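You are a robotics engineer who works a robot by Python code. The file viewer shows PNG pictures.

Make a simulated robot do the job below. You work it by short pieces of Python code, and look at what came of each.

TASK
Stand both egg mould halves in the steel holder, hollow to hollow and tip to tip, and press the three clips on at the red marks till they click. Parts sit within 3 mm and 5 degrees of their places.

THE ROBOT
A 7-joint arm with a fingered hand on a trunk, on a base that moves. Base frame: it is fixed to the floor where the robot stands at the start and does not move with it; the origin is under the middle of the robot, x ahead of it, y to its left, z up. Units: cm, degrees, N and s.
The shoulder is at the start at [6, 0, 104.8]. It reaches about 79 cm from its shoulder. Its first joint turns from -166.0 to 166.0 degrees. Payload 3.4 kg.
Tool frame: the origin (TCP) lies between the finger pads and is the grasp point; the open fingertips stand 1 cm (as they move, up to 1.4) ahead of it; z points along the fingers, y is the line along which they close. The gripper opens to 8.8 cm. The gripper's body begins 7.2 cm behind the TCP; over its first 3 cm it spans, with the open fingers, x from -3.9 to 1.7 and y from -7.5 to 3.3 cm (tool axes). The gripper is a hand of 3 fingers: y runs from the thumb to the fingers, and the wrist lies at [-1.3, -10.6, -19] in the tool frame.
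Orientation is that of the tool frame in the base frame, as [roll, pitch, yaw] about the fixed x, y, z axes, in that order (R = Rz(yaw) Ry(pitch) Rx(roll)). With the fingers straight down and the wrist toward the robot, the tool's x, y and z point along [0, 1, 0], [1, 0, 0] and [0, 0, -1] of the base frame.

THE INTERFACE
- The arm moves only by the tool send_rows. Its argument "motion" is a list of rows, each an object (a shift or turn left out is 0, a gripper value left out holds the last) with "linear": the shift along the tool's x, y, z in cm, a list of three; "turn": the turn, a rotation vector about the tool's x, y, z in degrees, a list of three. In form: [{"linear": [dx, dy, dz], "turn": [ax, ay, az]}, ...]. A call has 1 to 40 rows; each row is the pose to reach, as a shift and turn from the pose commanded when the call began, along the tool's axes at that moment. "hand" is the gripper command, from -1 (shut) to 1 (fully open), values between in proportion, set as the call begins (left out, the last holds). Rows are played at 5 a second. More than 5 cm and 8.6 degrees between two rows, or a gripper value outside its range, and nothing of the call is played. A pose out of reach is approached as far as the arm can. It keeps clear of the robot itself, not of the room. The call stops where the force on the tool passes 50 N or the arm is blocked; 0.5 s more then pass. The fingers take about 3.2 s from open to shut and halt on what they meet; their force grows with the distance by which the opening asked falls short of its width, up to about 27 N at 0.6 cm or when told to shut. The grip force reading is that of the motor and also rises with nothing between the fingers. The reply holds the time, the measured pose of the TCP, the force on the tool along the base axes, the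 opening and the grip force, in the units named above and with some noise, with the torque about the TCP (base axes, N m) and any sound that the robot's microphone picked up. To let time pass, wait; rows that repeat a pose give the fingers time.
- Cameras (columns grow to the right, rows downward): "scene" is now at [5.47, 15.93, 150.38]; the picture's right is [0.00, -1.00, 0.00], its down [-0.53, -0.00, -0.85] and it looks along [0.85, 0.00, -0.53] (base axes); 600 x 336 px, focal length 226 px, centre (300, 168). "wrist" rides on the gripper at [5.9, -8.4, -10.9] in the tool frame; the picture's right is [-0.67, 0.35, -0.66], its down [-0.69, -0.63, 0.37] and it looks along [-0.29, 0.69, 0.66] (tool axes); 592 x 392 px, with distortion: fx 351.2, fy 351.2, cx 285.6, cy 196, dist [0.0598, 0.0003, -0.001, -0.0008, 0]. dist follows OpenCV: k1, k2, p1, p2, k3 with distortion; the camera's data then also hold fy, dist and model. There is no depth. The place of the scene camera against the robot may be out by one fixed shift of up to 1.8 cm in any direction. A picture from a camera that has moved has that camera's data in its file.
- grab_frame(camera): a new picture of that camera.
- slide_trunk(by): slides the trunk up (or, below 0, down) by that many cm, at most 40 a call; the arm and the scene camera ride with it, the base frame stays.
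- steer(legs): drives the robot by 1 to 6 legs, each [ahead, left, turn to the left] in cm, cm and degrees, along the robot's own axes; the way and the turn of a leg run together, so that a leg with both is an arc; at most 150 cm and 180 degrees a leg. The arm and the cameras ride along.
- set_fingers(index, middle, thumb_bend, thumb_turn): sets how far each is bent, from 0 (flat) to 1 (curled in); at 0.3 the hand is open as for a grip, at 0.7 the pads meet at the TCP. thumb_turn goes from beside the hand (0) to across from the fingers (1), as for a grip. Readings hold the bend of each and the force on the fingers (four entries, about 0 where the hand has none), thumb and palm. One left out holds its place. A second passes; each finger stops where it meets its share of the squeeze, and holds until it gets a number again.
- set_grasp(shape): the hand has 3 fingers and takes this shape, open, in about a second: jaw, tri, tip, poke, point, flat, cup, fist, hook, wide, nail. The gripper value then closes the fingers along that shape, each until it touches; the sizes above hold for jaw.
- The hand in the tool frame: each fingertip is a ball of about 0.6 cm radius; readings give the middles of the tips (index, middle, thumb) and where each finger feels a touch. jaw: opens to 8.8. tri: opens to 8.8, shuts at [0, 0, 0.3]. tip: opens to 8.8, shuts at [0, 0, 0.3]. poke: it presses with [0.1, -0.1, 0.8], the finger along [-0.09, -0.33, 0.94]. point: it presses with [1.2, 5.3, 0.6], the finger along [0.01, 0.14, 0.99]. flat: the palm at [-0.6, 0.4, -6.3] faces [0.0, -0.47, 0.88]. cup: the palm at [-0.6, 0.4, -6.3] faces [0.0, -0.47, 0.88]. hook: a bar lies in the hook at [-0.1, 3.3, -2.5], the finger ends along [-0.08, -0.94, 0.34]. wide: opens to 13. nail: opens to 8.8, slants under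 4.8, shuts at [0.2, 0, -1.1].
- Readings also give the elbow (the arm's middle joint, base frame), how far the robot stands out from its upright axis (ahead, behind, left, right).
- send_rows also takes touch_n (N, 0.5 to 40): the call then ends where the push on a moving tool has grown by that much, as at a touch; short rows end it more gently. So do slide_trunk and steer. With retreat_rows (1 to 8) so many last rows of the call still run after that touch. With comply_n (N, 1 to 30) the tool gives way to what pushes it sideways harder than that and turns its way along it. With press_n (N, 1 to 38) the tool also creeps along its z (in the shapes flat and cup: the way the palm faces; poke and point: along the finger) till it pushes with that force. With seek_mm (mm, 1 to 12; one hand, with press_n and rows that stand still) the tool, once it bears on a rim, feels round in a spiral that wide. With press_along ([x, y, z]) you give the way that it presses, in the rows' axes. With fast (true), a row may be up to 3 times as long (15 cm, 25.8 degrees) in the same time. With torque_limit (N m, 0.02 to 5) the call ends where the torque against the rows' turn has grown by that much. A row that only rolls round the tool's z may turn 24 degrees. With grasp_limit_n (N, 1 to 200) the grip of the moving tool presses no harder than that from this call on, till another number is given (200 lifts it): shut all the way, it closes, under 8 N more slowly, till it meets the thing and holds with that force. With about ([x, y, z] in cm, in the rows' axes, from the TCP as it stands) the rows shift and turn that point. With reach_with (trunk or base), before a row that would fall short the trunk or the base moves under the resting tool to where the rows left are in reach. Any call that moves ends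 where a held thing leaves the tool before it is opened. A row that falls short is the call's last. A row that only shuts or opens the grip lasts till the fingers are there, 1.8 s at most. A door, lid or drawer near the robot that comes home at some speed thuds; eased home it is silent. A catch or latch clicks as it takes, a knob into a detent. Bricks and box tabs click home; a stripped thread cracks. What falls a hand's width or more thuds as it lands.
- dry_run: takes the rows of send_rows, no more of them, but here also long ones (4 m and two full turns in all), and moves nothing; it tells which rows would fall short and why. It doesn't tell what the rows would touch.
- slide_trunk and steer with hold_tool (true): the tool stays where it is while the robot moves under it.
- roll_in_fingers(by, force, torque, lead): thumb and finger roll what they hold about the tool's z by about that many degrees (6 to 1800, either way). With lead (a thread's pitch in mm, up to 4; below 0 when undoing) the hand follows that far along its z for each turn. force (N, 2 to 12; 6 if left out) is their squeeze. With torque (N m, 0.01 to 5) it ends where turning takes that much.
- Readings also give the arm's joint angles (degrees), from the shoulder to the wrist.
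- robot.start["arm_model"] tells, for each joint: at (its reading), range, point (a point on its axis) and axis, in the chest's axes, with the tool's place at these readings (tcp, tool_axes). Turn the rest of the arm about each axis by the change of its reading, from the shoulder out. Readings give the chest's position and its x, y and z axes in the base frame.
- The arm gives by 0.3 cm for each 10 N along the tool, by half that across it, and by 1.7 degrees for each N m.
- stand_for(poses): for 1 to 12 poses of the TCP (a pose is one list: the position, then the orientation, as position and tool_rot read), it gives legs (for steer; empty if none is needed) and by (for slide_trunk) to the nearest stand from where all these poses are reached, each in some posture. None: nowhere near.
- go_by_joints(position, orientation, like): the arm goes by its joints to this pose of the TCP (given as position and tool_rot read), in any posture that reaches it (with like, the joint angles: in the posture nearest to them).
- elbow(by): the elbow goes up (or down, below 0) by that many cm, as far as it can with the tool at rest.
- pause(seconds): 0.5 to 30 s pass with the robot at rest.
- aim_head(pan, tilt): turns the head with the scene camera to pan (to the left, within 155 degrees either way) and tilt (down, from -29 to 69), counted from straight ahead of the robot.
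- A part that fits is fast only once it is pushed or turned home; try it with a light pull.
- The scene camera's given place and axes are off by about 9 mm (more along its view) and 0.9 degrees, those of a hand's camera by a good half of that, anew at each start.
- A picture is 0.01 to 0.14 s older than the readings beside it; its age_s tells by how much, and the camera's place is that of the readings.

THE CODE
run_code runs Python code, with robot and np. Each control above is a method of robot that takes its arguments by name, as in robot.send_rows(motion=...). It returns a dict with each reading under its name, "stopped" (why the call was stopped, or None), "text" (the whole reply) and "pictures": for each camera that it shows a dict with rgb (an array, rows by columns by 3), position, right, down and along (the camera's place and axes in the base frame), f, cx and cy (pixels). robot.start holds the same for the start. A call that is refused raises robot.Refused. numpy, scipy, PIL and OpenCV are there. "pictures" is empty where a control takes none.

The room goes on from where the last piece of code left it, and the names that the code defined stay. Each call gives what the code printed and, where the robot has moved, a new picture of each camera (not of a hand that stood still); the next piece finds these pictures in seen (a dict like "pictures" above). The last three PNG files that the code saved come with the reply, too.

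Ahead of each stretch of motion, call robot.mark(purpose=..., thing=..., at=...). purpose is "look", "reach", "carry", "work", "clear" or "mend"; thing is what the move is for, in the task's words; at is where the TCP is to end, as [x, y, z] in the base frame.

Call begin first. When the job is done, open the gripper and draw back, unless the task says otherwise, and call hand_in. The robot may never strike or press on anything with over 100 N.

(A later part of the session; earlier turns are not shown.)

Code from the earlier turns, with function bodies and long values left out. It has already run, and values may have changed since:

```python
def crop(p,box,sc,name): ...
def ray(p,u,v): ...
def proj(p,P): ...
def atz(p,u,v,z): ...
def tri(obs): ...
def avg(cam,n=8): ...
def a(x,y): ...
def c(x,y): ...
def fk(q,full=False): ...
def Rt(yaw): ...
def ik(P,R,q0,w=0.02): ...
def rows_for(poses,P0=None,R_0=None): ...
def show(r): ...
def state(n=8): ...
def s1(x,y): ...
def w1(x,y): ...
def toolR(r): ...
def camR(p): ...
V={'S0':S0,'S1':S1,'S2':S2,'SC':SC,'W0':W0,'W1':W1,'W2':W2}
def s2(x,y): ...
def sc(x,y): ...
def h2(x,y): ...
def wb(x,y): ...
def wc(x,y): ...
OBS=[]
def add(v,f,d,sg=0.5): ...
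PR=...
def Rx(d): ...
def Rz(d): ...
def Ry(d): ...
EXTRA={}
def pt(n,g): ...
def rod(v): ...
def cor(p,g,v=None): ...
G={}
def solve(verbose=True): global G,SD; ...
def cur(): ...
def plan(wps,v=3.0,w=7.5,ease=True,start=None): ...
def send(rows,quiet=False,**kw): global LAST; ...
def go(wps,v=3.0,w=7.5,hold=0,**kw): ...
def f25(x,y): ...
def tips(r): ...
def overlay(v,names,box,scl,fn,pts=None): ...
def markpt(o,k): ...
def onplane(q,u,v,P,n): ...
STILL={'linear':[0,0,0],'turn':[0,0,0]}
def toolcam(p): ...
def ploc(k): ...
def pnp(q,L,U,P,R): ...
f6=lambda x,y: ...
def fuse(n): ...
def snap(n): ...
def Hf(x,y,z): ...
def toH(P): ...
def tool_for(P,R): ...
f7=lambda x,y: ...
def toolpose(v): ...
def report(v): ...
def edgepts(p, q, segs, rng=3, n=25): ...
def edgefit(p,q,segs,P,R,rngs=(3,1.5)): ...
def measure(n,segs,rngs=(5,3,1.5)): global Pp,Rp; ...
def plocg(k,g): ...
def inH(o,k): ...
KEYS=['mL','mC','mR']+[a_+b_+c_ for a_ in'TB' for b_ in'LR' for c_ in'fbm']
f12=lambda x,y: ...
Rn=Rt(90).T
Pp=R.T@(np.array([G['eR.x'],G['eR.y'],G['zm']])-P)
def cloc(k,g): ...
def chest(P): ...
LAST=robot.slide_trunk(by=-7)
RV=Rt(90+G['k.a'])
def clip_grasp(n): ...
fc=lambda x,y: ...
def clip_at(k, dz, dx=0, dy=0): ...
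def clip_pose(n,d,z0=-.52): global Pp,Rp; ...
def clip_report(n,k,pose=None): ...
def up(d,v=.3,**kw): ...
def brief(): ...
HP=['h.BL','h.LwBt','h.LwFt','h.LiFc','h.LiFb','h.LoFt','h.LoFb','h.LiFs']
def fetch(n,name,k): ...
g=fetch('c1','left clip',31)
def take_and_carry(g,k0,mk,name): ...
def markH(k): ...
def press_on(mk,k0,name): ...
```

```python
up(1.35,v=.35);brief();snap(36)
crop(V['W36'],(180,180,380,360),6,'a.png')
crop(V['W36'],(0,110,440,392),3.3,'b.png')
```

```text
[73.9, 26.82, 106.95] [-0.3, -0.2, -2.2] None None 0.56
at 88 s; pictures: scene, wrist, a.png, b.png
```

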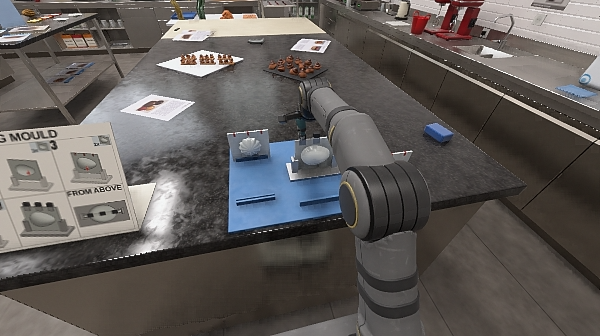

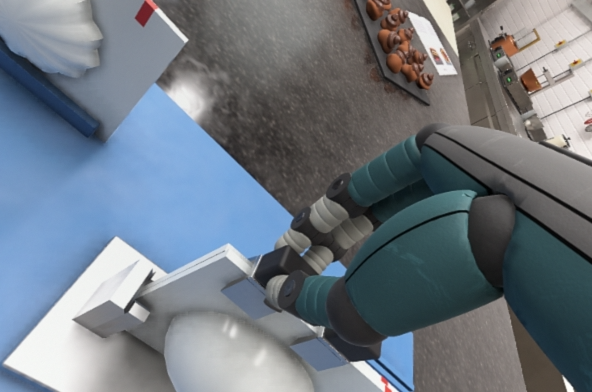

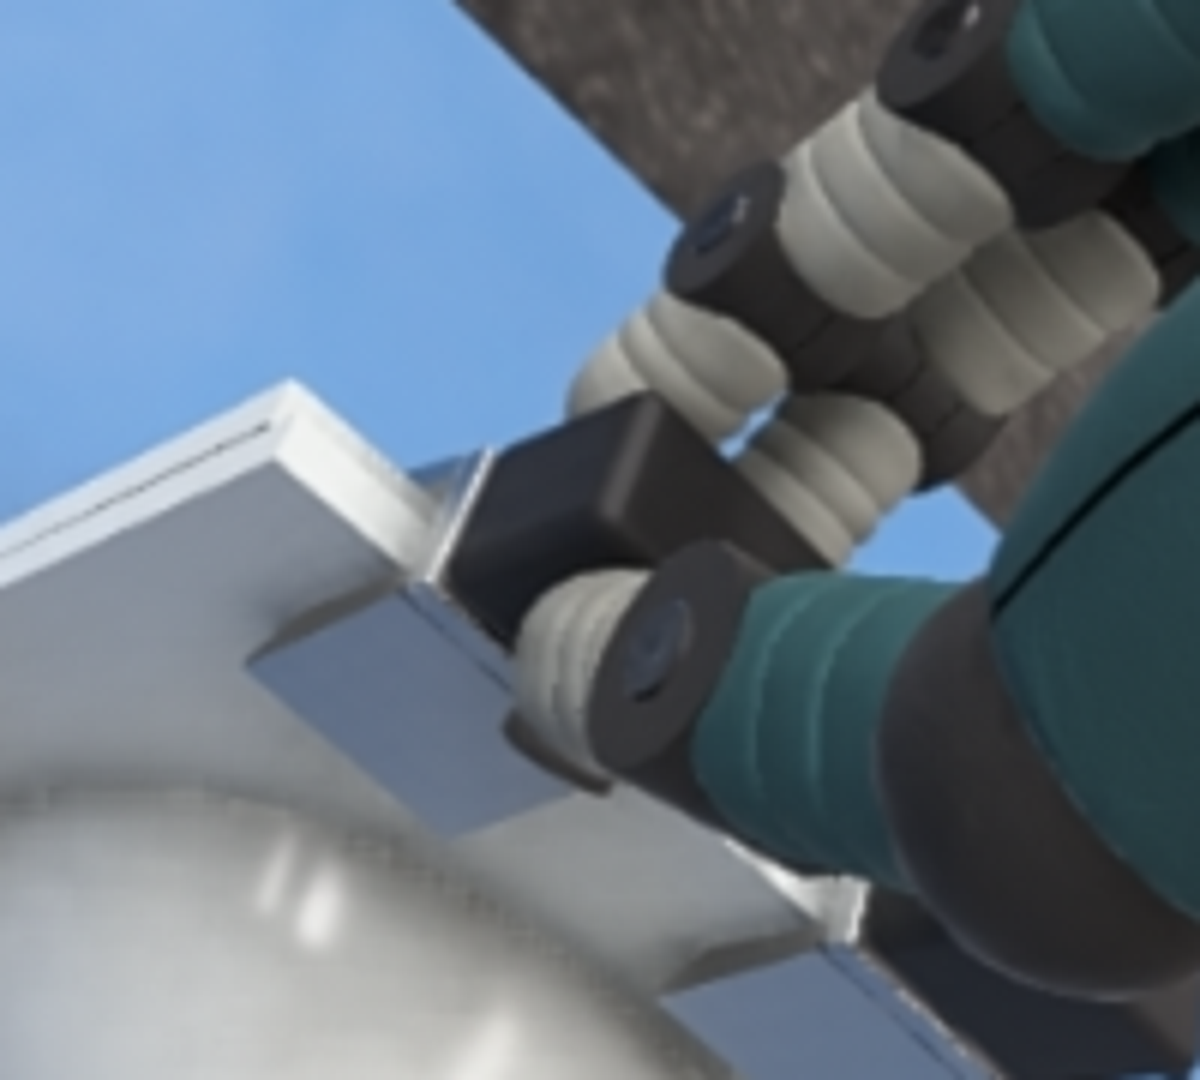

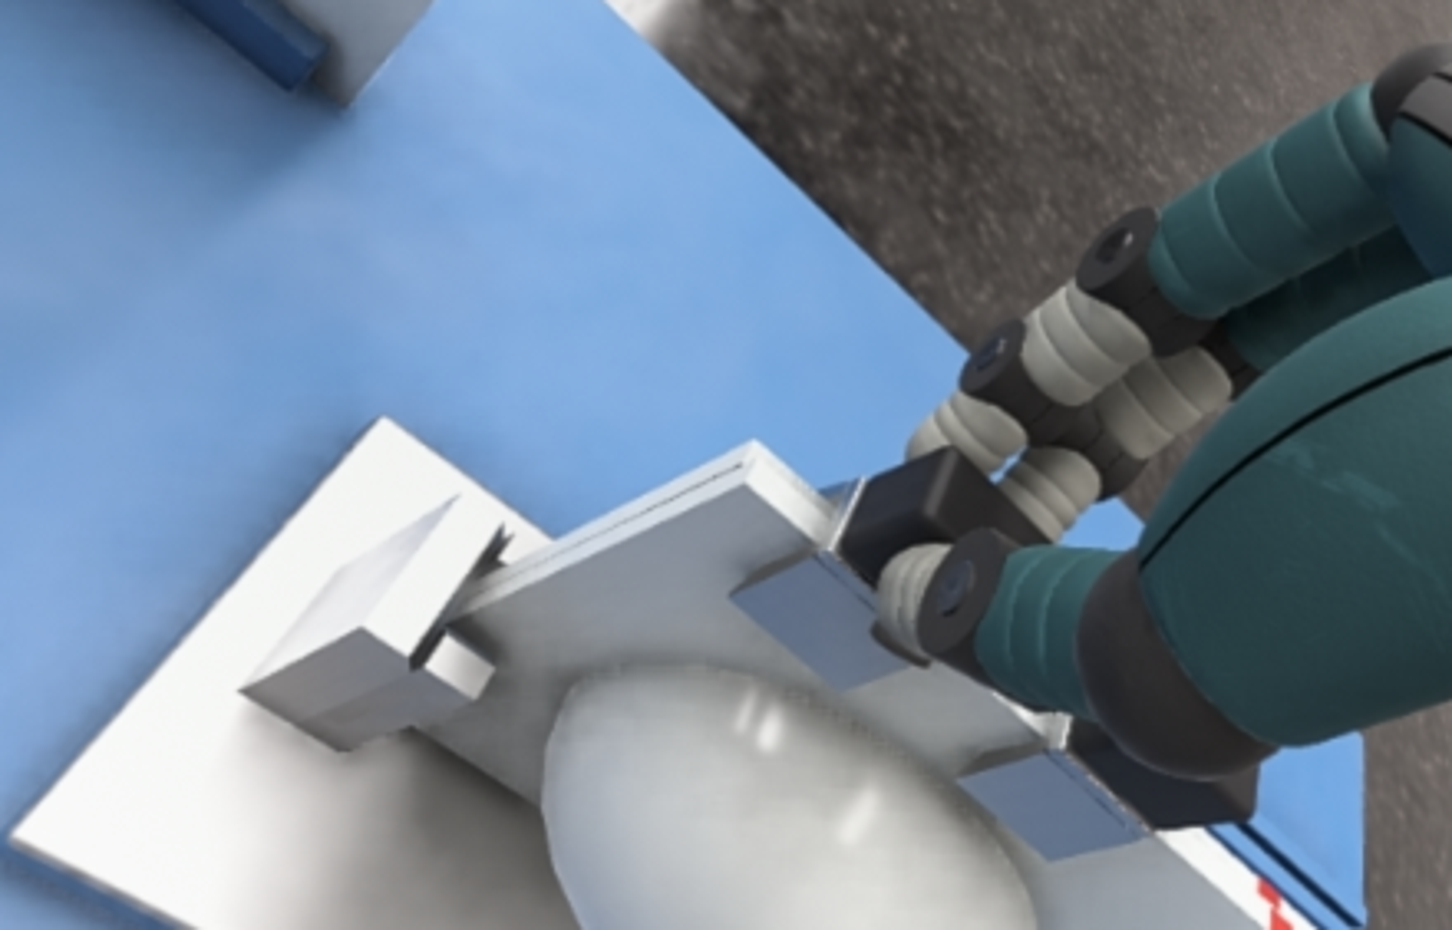

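```python
up(-.65,v=.22);brief()
robot.mark(purpose='clear',thing='left clip',at=[float(x) for x in Hf(0,4.7,16.5)])
send([STILL],hand=-0.3,quiet=True);brief();snap(37)
g=fetch('c3','right clip',38)
overlay('W38',['c3.'+k for k in('tBL','tBR','tFL','lFL','lFR','bFL','bFR')],(130,200,330,380),6,'a.png')
crop(V['W37'],(0,110,440,392),3.3,'b.png')
print(g,toH(g),toH(pt('st.TL',G)))
```

```text
[73.73, 27.18, 106.46] [0.0, 0.1, 3.1] None None 0.57
[73.75, 27.07, 106.3] [-0.4, -0.7, 0.3] None None 3.1
[59.92, 14.72, 98.05] [-0.2, 0.1, -0.7] None None 3.12
[59.97 14.76 94.99] [-14.79  -5.83   2.39] [-10.41 -14.55  11.3 ]
at 94 s; pictures: scene, wrist, a.png, b.png
```

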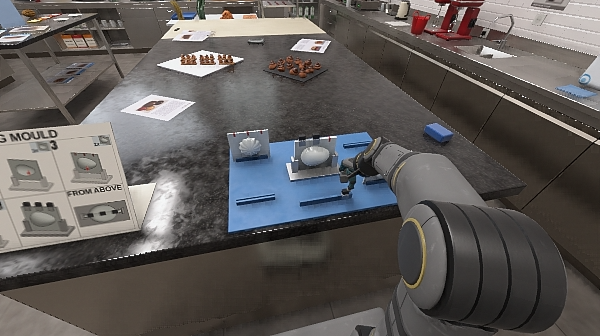

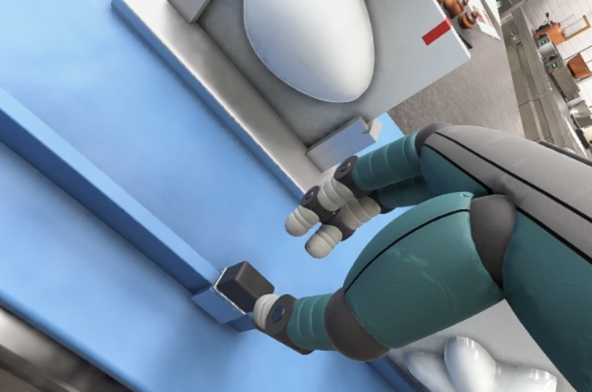

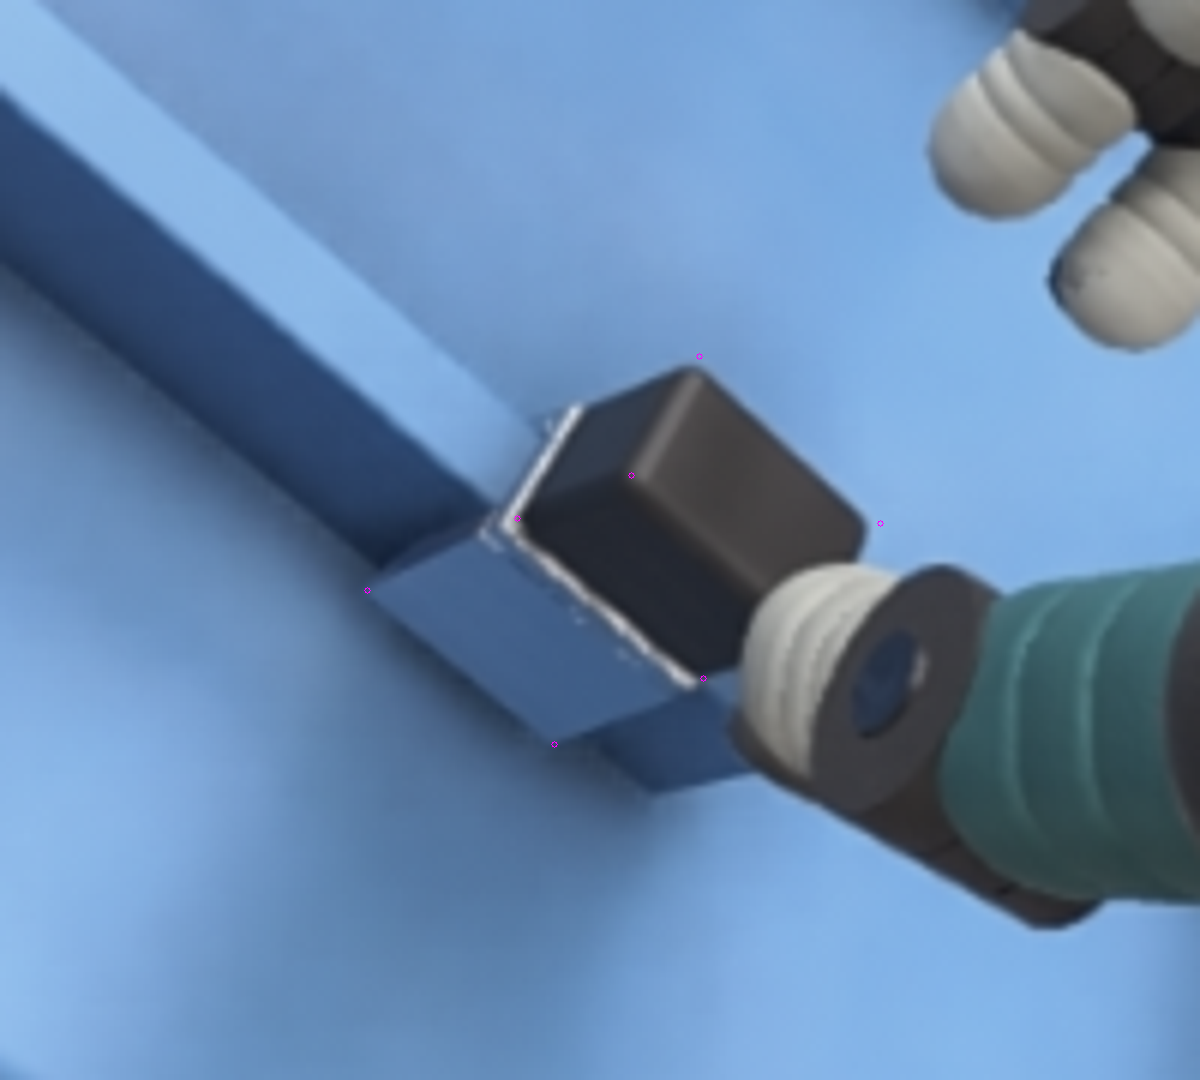

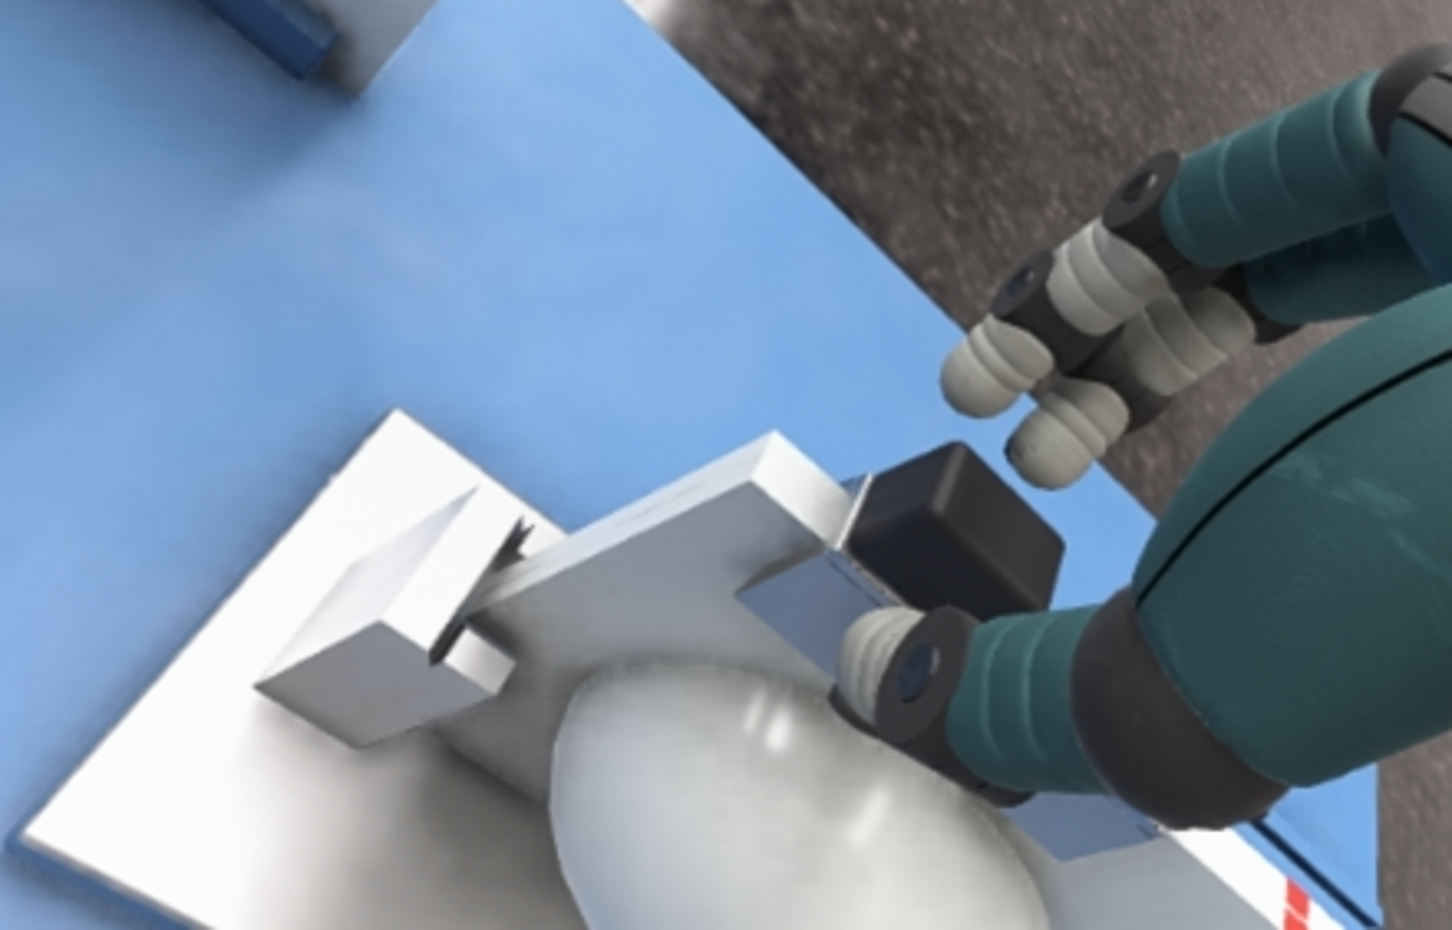

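```python
Pp=np.array([-.2,-.22,-.5]);Rp=rod([2,.5,-2.5])@Rn
take_and_carry(g+Rz(G['k.a'])@[0,.05,0],38,'mR','right clip to the right red mark')
print((proj(cor(V['W40'],G),[pt(n,G) for n in HP+['M.TLf','M.TRf','h.RoFt','h.RwFt','h.RiFc','h.RiFb']])-[0,110])*3.3)
```

```text
[60.01, 14.84, 95.05] [-0.1, 0.0, 0.0] None None 3.12
{'stopped': None, 'clock': 97.5, 'position': [60.03, 14.86, 95.05], 'tool_rot': [-180.0, 0.2, 96.6], 'ft_force': [0.3, 0.2, 0.4], 'wrist_torque': [-0.01, 0.0, -0.02], 'grip_width': 0.75, 'grip_force': 21.9, 'finger forces': [14.6, 5.9, 0.1, 0.0, 19.8, 0.0], 'fingertips': [[0.47, 0.72, 0.32], [-0.89, 0.78, 0.13], [0.0, -1.2, 0.2]], 'joint angles': [19.3, 5.1, -1.8, 119.8, 32.6, 23.2, -47.3], 'robot x, y, heading': [11.29, 19.45, 6.8], 'chest position': [11.5, 19.74, 103.26]}
{'mean force': [0.59, 0.01, 0.26], 'touch': [[0.4, 0.35, 0.29], [-0.94, 0.44, 0.17], [0.0, -0.99, 0.21]], "joints allow a turn about the tool's z of": [0.0, -160.0]}
{'stopped': None, 'clock': 100.6, 'position': [74.65, 17.88, 108.75], 'tool_rot': [178.4, 0.5, 94.3], 'ft_force': [0.0, 0.4, 0.2], 'wrist_torque': [-0.02, 0.02, 0.01], 'grip_width': 0.68, 'grip_force': 22.2, 'finger forces': [14.0, 6.0, 0.0, 0.0, 19.9, 0.0], 'fingertips': [[0.49, 0.66, 0.35], [-0.98, 0.82, 0.27], [0.0, -1.2, 0.2]], 'joint angles': [11.6, 28.3, -1.6, 62.7, 8.6, 51.1, -13.2], 'robot x, y, heading': [11.29, 19.45, 6.8], 'chest position': [11.52, 19.74, 103.26]}
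{'touch': [[0.41, 0.41, 0.27], [-0.85, 0.48, 0.3], [0.05, -0.86, 0.19]], "joints allow a turn about the tool's z of": [70.0, -40.0]}
[[ -14.58  140.21]
 [  -3.73  188.17]
 [-176.31  296.91]
 [ -84.21  354.54]
 [-130.58  463.78]
 [-244.62  254.52]
 [-265.06  385.64]
 [ -35.28  328.28]
 [   1.98   20.37]
 [ 896.71  715.86]
 [ 677.48  854.89]
 [ 642.07  830.52]
 [ 589.68  794.71]
 [ 462.02  824.57]]
at 101 s; pictures: scene, wrist, a.png, b.png
```

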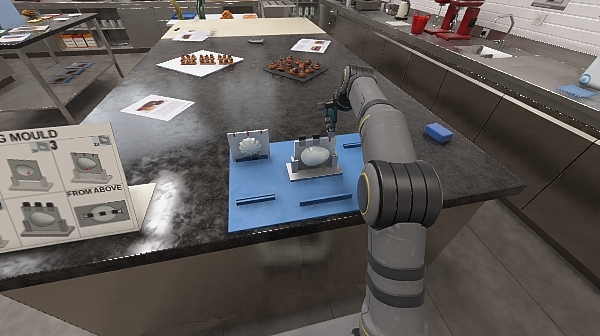

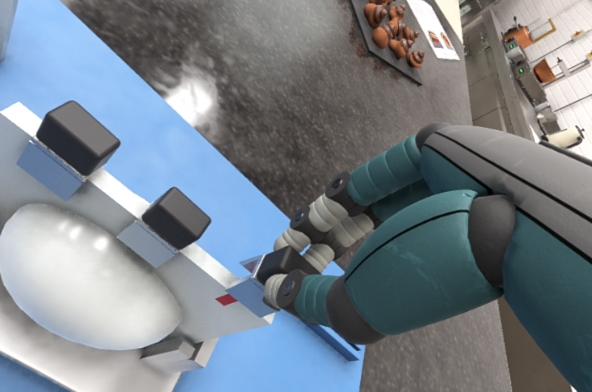

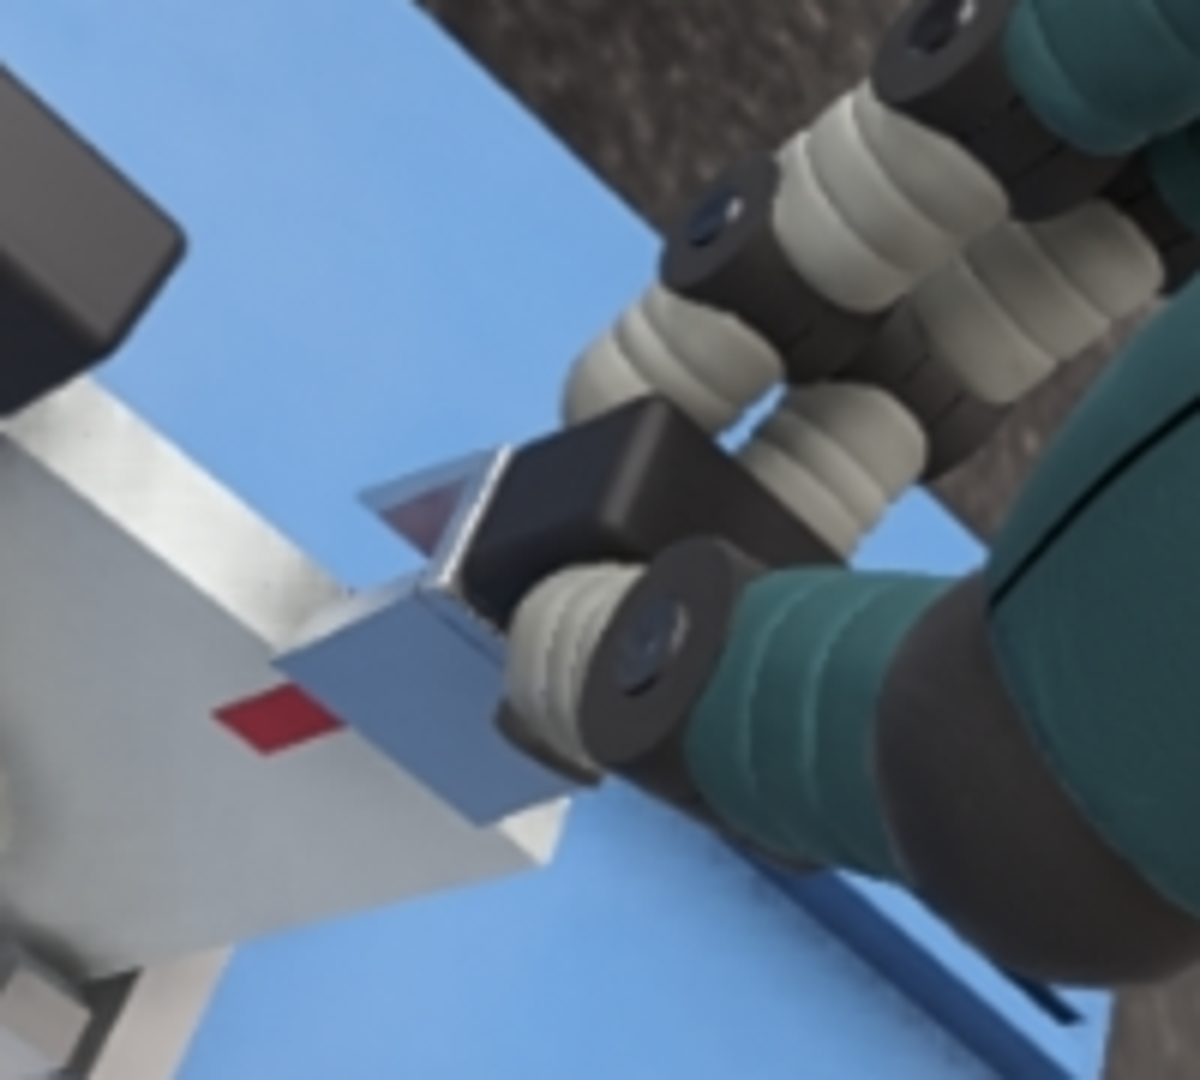

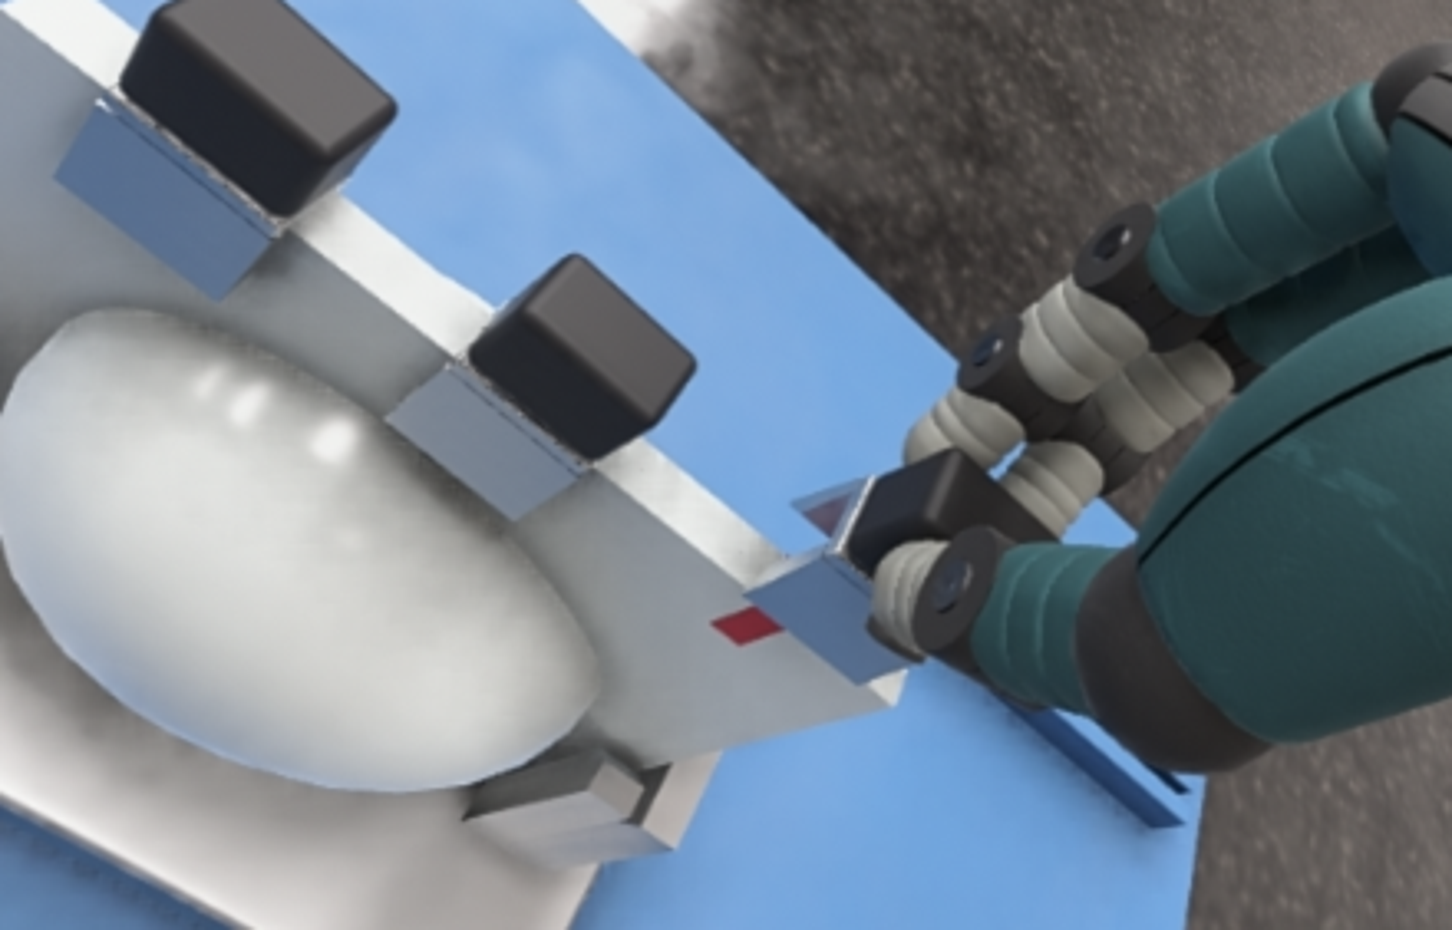

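```python
OBS[:]=[o for o in OBS if not o[1].startswith('M.')]
add('W40',f7,{'h.RoFt':(675,850),'h.RwFt':(639,825),'h.RiFc':(588,789),'h.RiFb':(461,821),'h.RoBt':(724,750)},.4)
OBS.pop()
add('W40',fc,{'M.TRf':(545,868)},.4)
add('W37',f7,{'M.TLf':(750,480),'h.BL':(396,407),'h.FL':(21,831),'h.LoFt':(381,619),'h.LoFb':(251,687),'h.LoBt':(478,485),'h.LwBt':(521,516),'h.LwFt':(429,651),'h.LiFc':(496,697),'h.LiFb':(358,750)},.4)
solve(False)
clip_pose(40,{'lFL':(269,662),'lFR':(477,828),'lBL':(353,497),'tBL':(660,390),'tFL':(607,523),'bFL':(456,582),'bBL':(516,449)})
clip_report(40,'mR');print(markH('mR'),toolpose('W40')[0])
```

```text
rms 0.88 bad [('S0', 'eL.BL', [0.3, 1.3]), ('S0', 'eL.BR', [0.4, 1.2]), ('SC', 'h.FL', [0.3, -1.1]), ('W0', 'eR.BL', [-1.3, -0.0]), ('W2', 'h.FR', [1.3, -0.0]), ('W3', 'eL.TRf', [-0.3, -1.1]), ('W3', 'c1.rBL', [1.1, -0.0]), ('W4', 'eL.BLb', [1.4, 0.1]), ('W4', 'tip0', [-1.4, -0.3]), ('W4', 'tip1', [1.2, 0.9]), ('W7', 'h.RiBsb', [-1.5, 0.1]), ('W15', 'h.LoFb', [-0.3, 1.1]), ('W20', 'h.FR', [1.4, -0.1]), ('W20', 'h.RiFb', [-0.8, 1.4]), ('W20', 'c1.lFR', [1.1, -0.1]), ('W21', 'h.FL', [0.7, -1.3]), ('W21', 'h.FR', [1.0, -0.7]), ('W25', 'B.TRb', [-0.1, 1.1]), ('W25', 'h.LiFb', [-1.3, -0.4]), ('W37', 'h.LiFb', [-1.4, -0.2])]
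res [-0.4  1.9 -0.4  0.9  1.3 -2.2  0.1 -0.5  0.1  0.4 -0.1 -0.5 -0.7  0.2  0.2  1. ]
clip in hand [-0.25 -0.17 -0.5 ] [ 1.04  0.74 -3.07]
top [-0.07 -0.2   4.19] mouth [-0.04 -0.19  0.58] rot [ 0.16 -0.46  0.66]
[ 0.01 -4.52 12.52] [ 74.65  17.83 108.78]
at 101 s; pictures: none, as the robot has not moved
```

```python
press_on('mR',40,'right clip')
```

```text
{'stopped': None, 'clock': 102.9, 'position': [74.81, 17.81, 106.54], 'tool_rot': [178.4, 0.3, 93.9], 'ft_force': [1.1, 0.8, 1.4], 'wrist_torque': [0.02, 0.02, -0.01], 'grip_width': 0.67, 'grip_force': 21.8, 'finger forces': [14.9, 5.4, 0.1, 0.0, 20.5, 0.1], 'fingertips': [[0.49, 0.66, 0.35], [-1.07, 0.78, 0.33], [0.0, -1.2, 0.2]], 'joint angles': [11.2, 28.2, -1.7, 66.9, 8.5, 46.8, -13.0], 'robot x, y, heading': [11.29, 19.45, 6.8], 'chest position': [11.51, 19.75, 103.26]}
{'touch': [[0.48, 0.43, 0.28], [-1.02, 0.58, 0.24], [0.03, -0.95, 0.29]], "joints allow a turn about the tool's z of": [70.0, -50.0]}
top [ 0.16 -0.21  1.96] mouth [ 0.2  -0.19 -1.65] rot [ 0.34 -0.66  0.27]
{'stopped': None, 'clock': 104.6, 'position': [74.71, 17.98, 106.42], 'tool_rot': [178.4, 0.3, 93.8], 'ft_force': [0.1, 0.1, 13.8], 'wrist_torque': [0.0, 0.06, 0.01], 'grip_width': 0.66, 'grip_force': 22.0, 'finger forces': [16.7, 6.7, 0.1, 0.1, 23.2, 0.1], 'fingertips': [[0.49, 0.66, 0.35], [-1.07, 0.78, 0.33], [0.0, -1.2, 0.2]], 'joint angles': [11.2, 28.2, -1.7, 67.4, 8.5, 46.3, -13.0], 'robot x, y, heading': [11.29, 19.45, 6.8], 'chest position': [11.37, 19.73, 103.26]}
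{'touch': [[0.49, 0.37, 0.29], [-1.0, 0.42, 0.25], [-0.02, -0.97, 0.26]], "joints allow a turn about the tool's z of": [70.0, -50.0], 'heard': 'snap'}
at 105 s; pictures: scene, wrist, a.png, b.png
```

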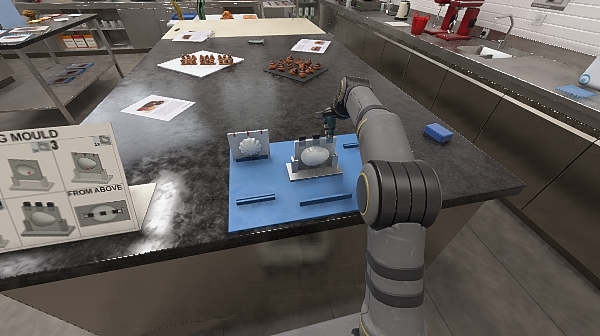

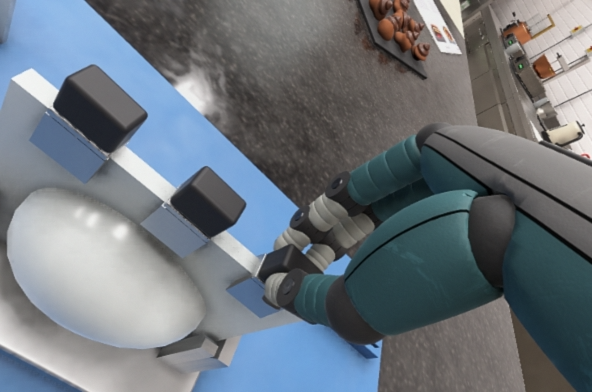

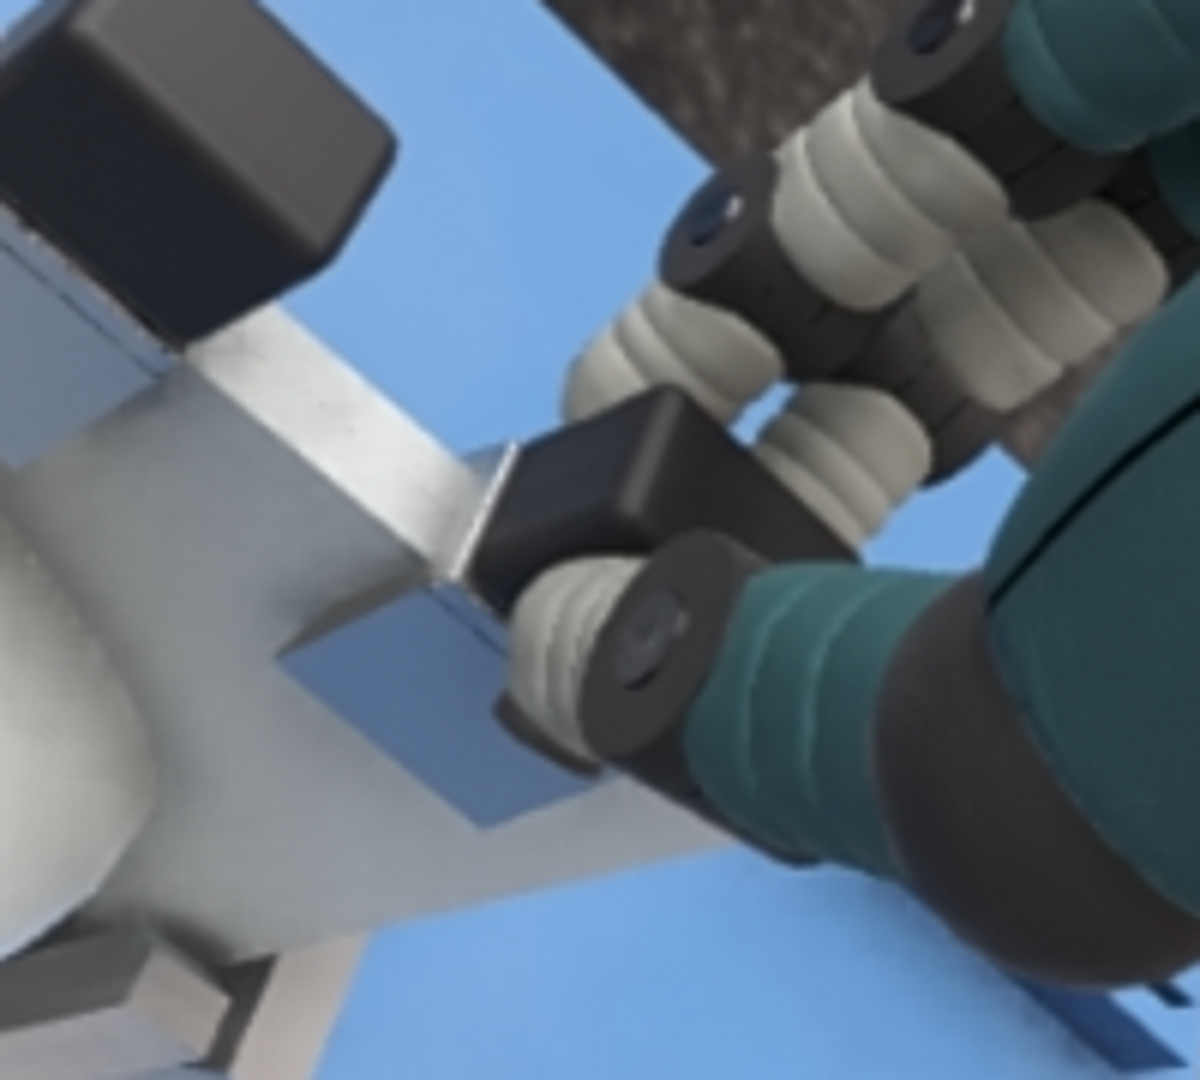

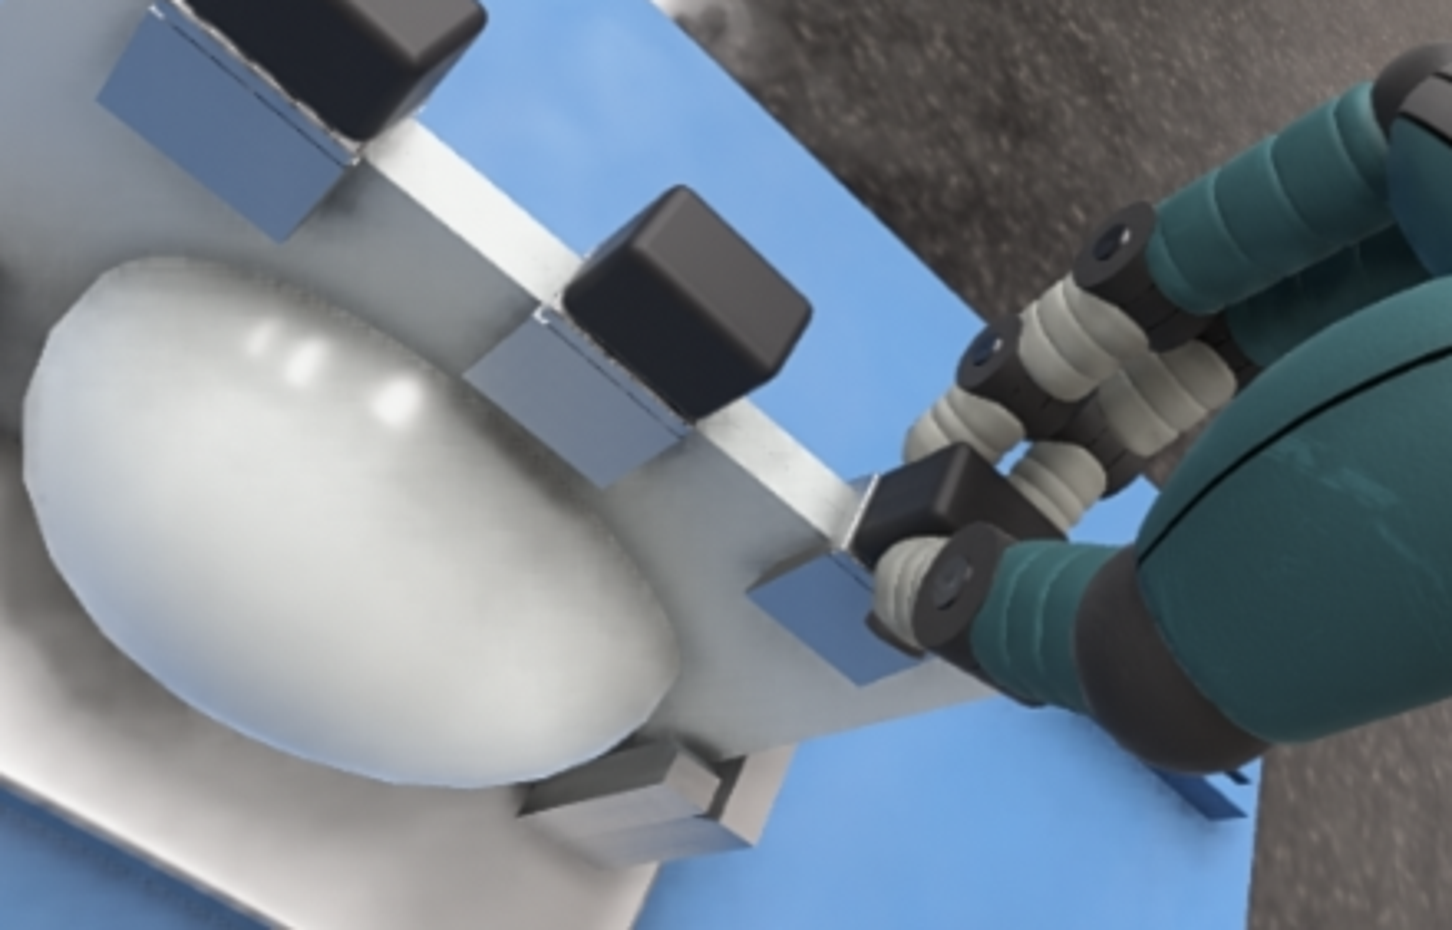

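```python
up(1.25,v=.35);brief();snap(43)
crop(V['W43'],(0,50,440,392),3.3,'a.png')
crop(V['W42'],(0,50,200,230),6,'b.png')
p=V['W42'];q=cor(p,G)
PM=Hf(G['M.x'],G['M.y'],G['M.z']);RM=Rz(G['h.a']+G['M.a'])@Ry(G['M.l'])
segs=[(ploc('TLf'),ploc('BLf'),.005,.06),(ploc('TRf'),ploc('BRf'),.08,.5),(ploc('TLf'),ploc('TRf'),.01,.07),(ploc('TLf'),ploc('TRf'),.27,.4),(ploc('TLf'),ploc('TRf'),.6,.73)]
print((proj(q,[pt('M.TLf',G)])-[0,50])*6)
n=RM[:,0]
for nm,uv in[('L',[(94,100),(283,244)]),('C',[(461,377),(604,492)]),('R',[(747,593),(862,687)])]:
    X=np.array([RM.T@(onplane(q,*f7(*u),pt('M.mC',G)+n*(.2-G['k.e']),n)-PM) for u in uv]);print(nm,X.mean(0),X[0]-X[1])
print('right edge',[RM.T@(onplane(q,*fc(*u),pt('M.TLf',G),n)-PM) for u in[(720,850),(370,933)]])
```

```text
[74.83, 17.99, 106.78] [0.4, 0.5, -2.8] None None 0.64
[[ 73.21 171.1 ]]
L [-0.64  4.59 10.84] [-0.    2.21  0.03]
C [-0.64 -0.01 10.82] [0.   2.24 0.09]
R [-0.64 -4.54 10.95] [0.   2.22 0.06]
right edge [array([-0.21, -6.97, 12.03]), array([-0.21, -6.99,  7.53])]
at 106 s; pictures: scene, wrist, a.png, b.png
```

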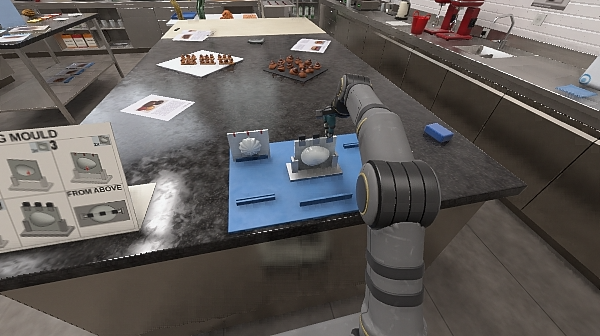

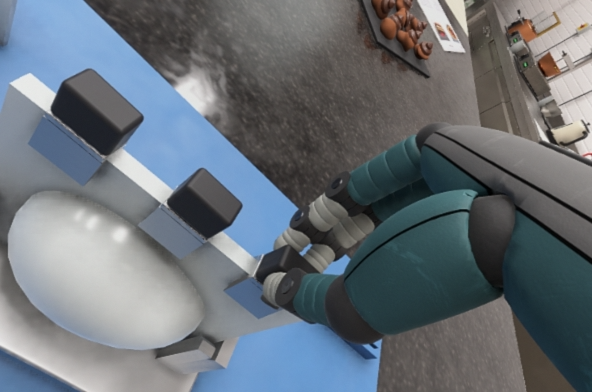

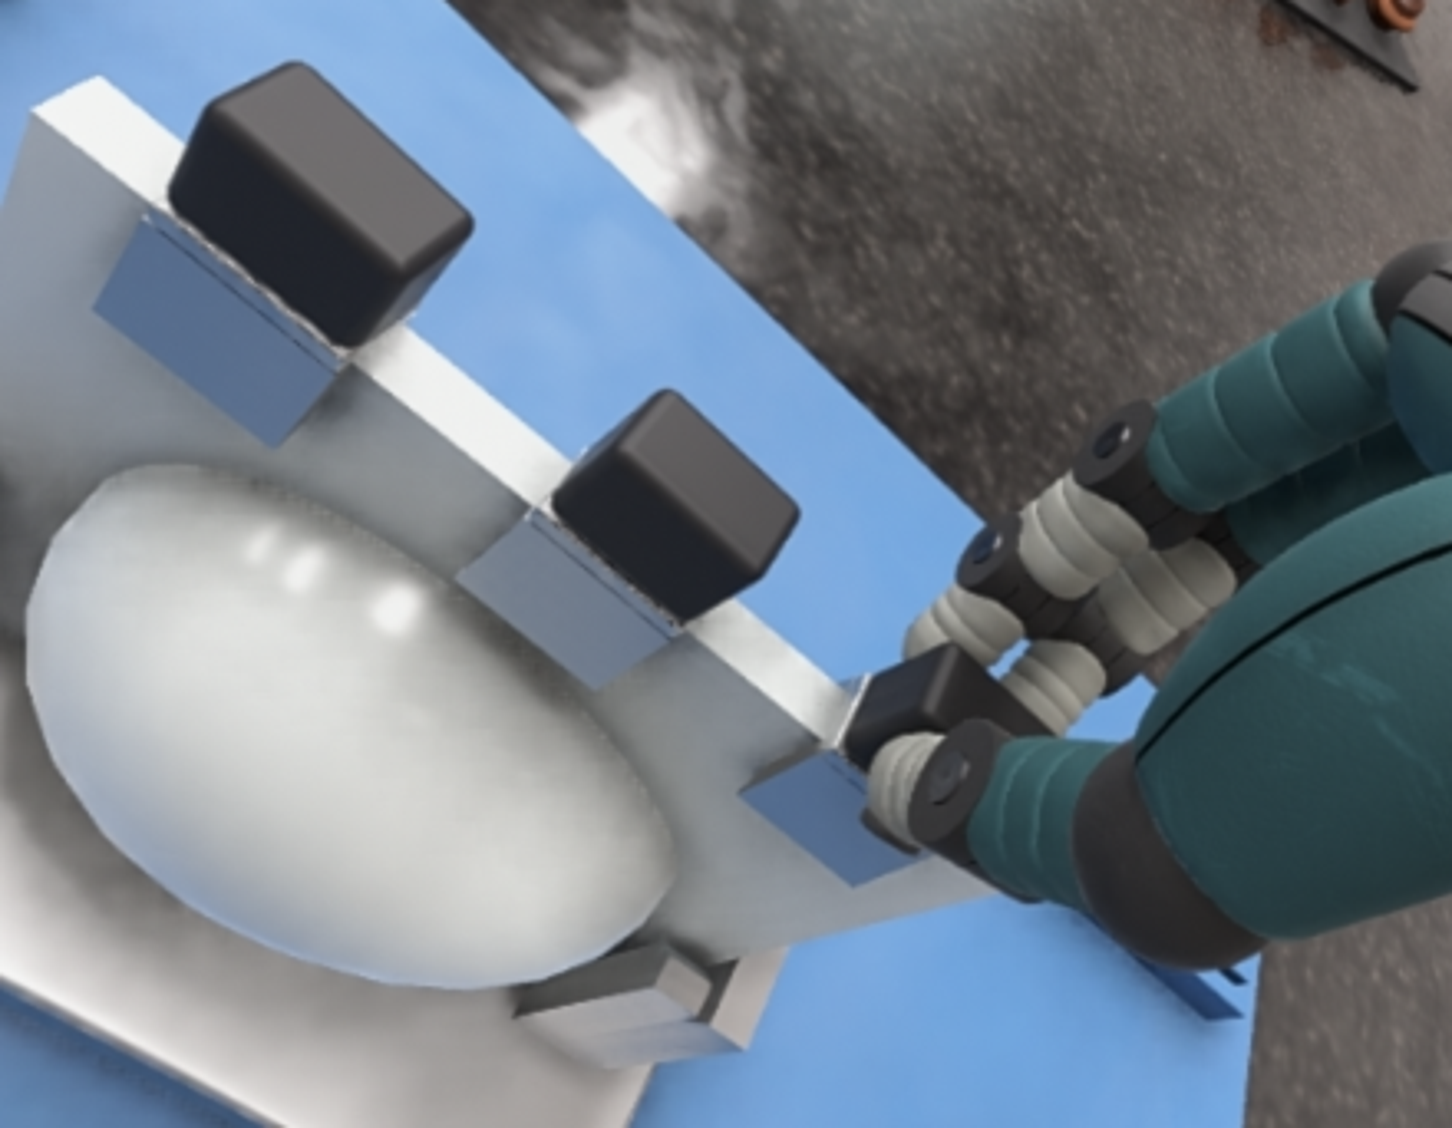

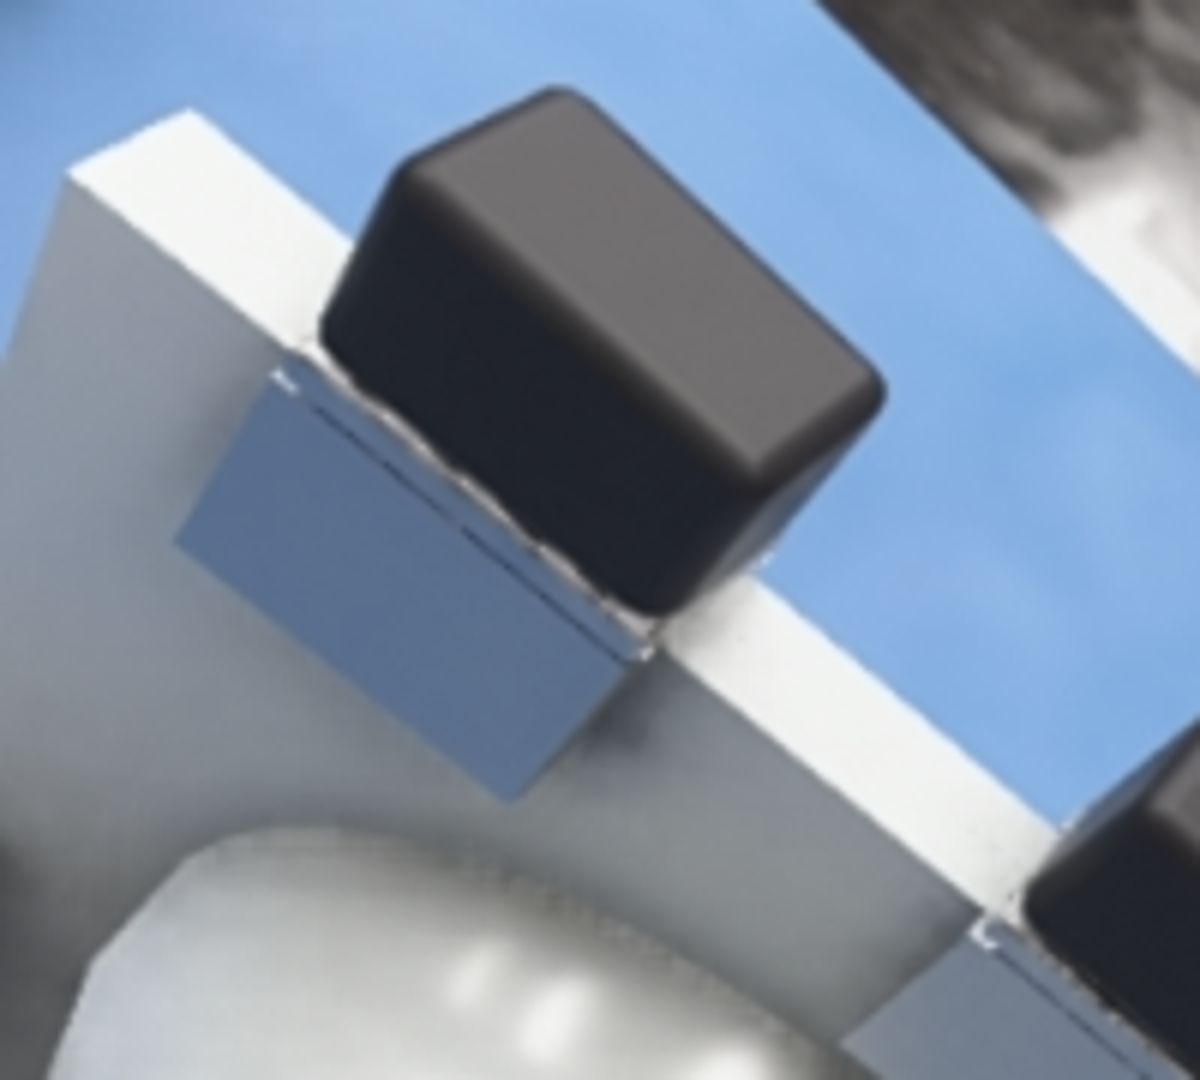

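```python
up(-.55,v=.2);brief()
robot.mark(purpose='clear',thing='clipped egg mould',at=[float(x) for x in Hf(-17,-5,20)])
send([STILL],hand=-0.3,quiet=True);brief();snap(44)
P,R=cur();p=toH(P)
send(plan([(Hf(p[0]-.1,p[1],17),R),(Hf(-6,p[1],19.5),RV),(Hf(-17,-5,20),RV)],v=2.6),hand=1);snap(45)
crop(V['W44'],(0,50,440,392),3.3,'a.png')
crop(V['W45'],(20,0,380,280),4,'b.png')
crop(V['S45'],(215,115,425,240),6.5,'c.png')
```

```text
[74.8, 17.95, 106.59] [0.3, 0.3, 1.6] None None 0.64
[74.91, 18.15, 106.27] [1.2, 0.0, 0.0] None None 3.05
{'stopped': None, 'clock': 110.8, 'position': [57.58, 15.29, 112.41], 'tool_rot': [179.9, 0.2, 96.7], 'ft_force': [-0.2, 0.7, 0.6], 'wrist_torque': [-0.02, 0.0, -0.05], 'grip_width': 8.06, 'grip_force': 0.1, 'finger forces': [0.0, 0.1, 0.0, 0.0, 0.1, 0.0], 'fingertips': [[0.51, 4.98, 0.21], [-0.95, 4.9, 0.46], [-0.07, -5.02, 0.2]], 'joint angles': [17.3, -8.6, -3.6, 101.4, 14.7, 52.7, -26.0], 'robot x, y, heading': [11.29, 19.45, 6.8], 'chest position': [11.5, 19.71, 103.4]}
{"joints allow a turn about the tool's z of": [120.0, -90.0]}
at 111 s; pictures: scene, wrist, a.png, b.png, c.png
```

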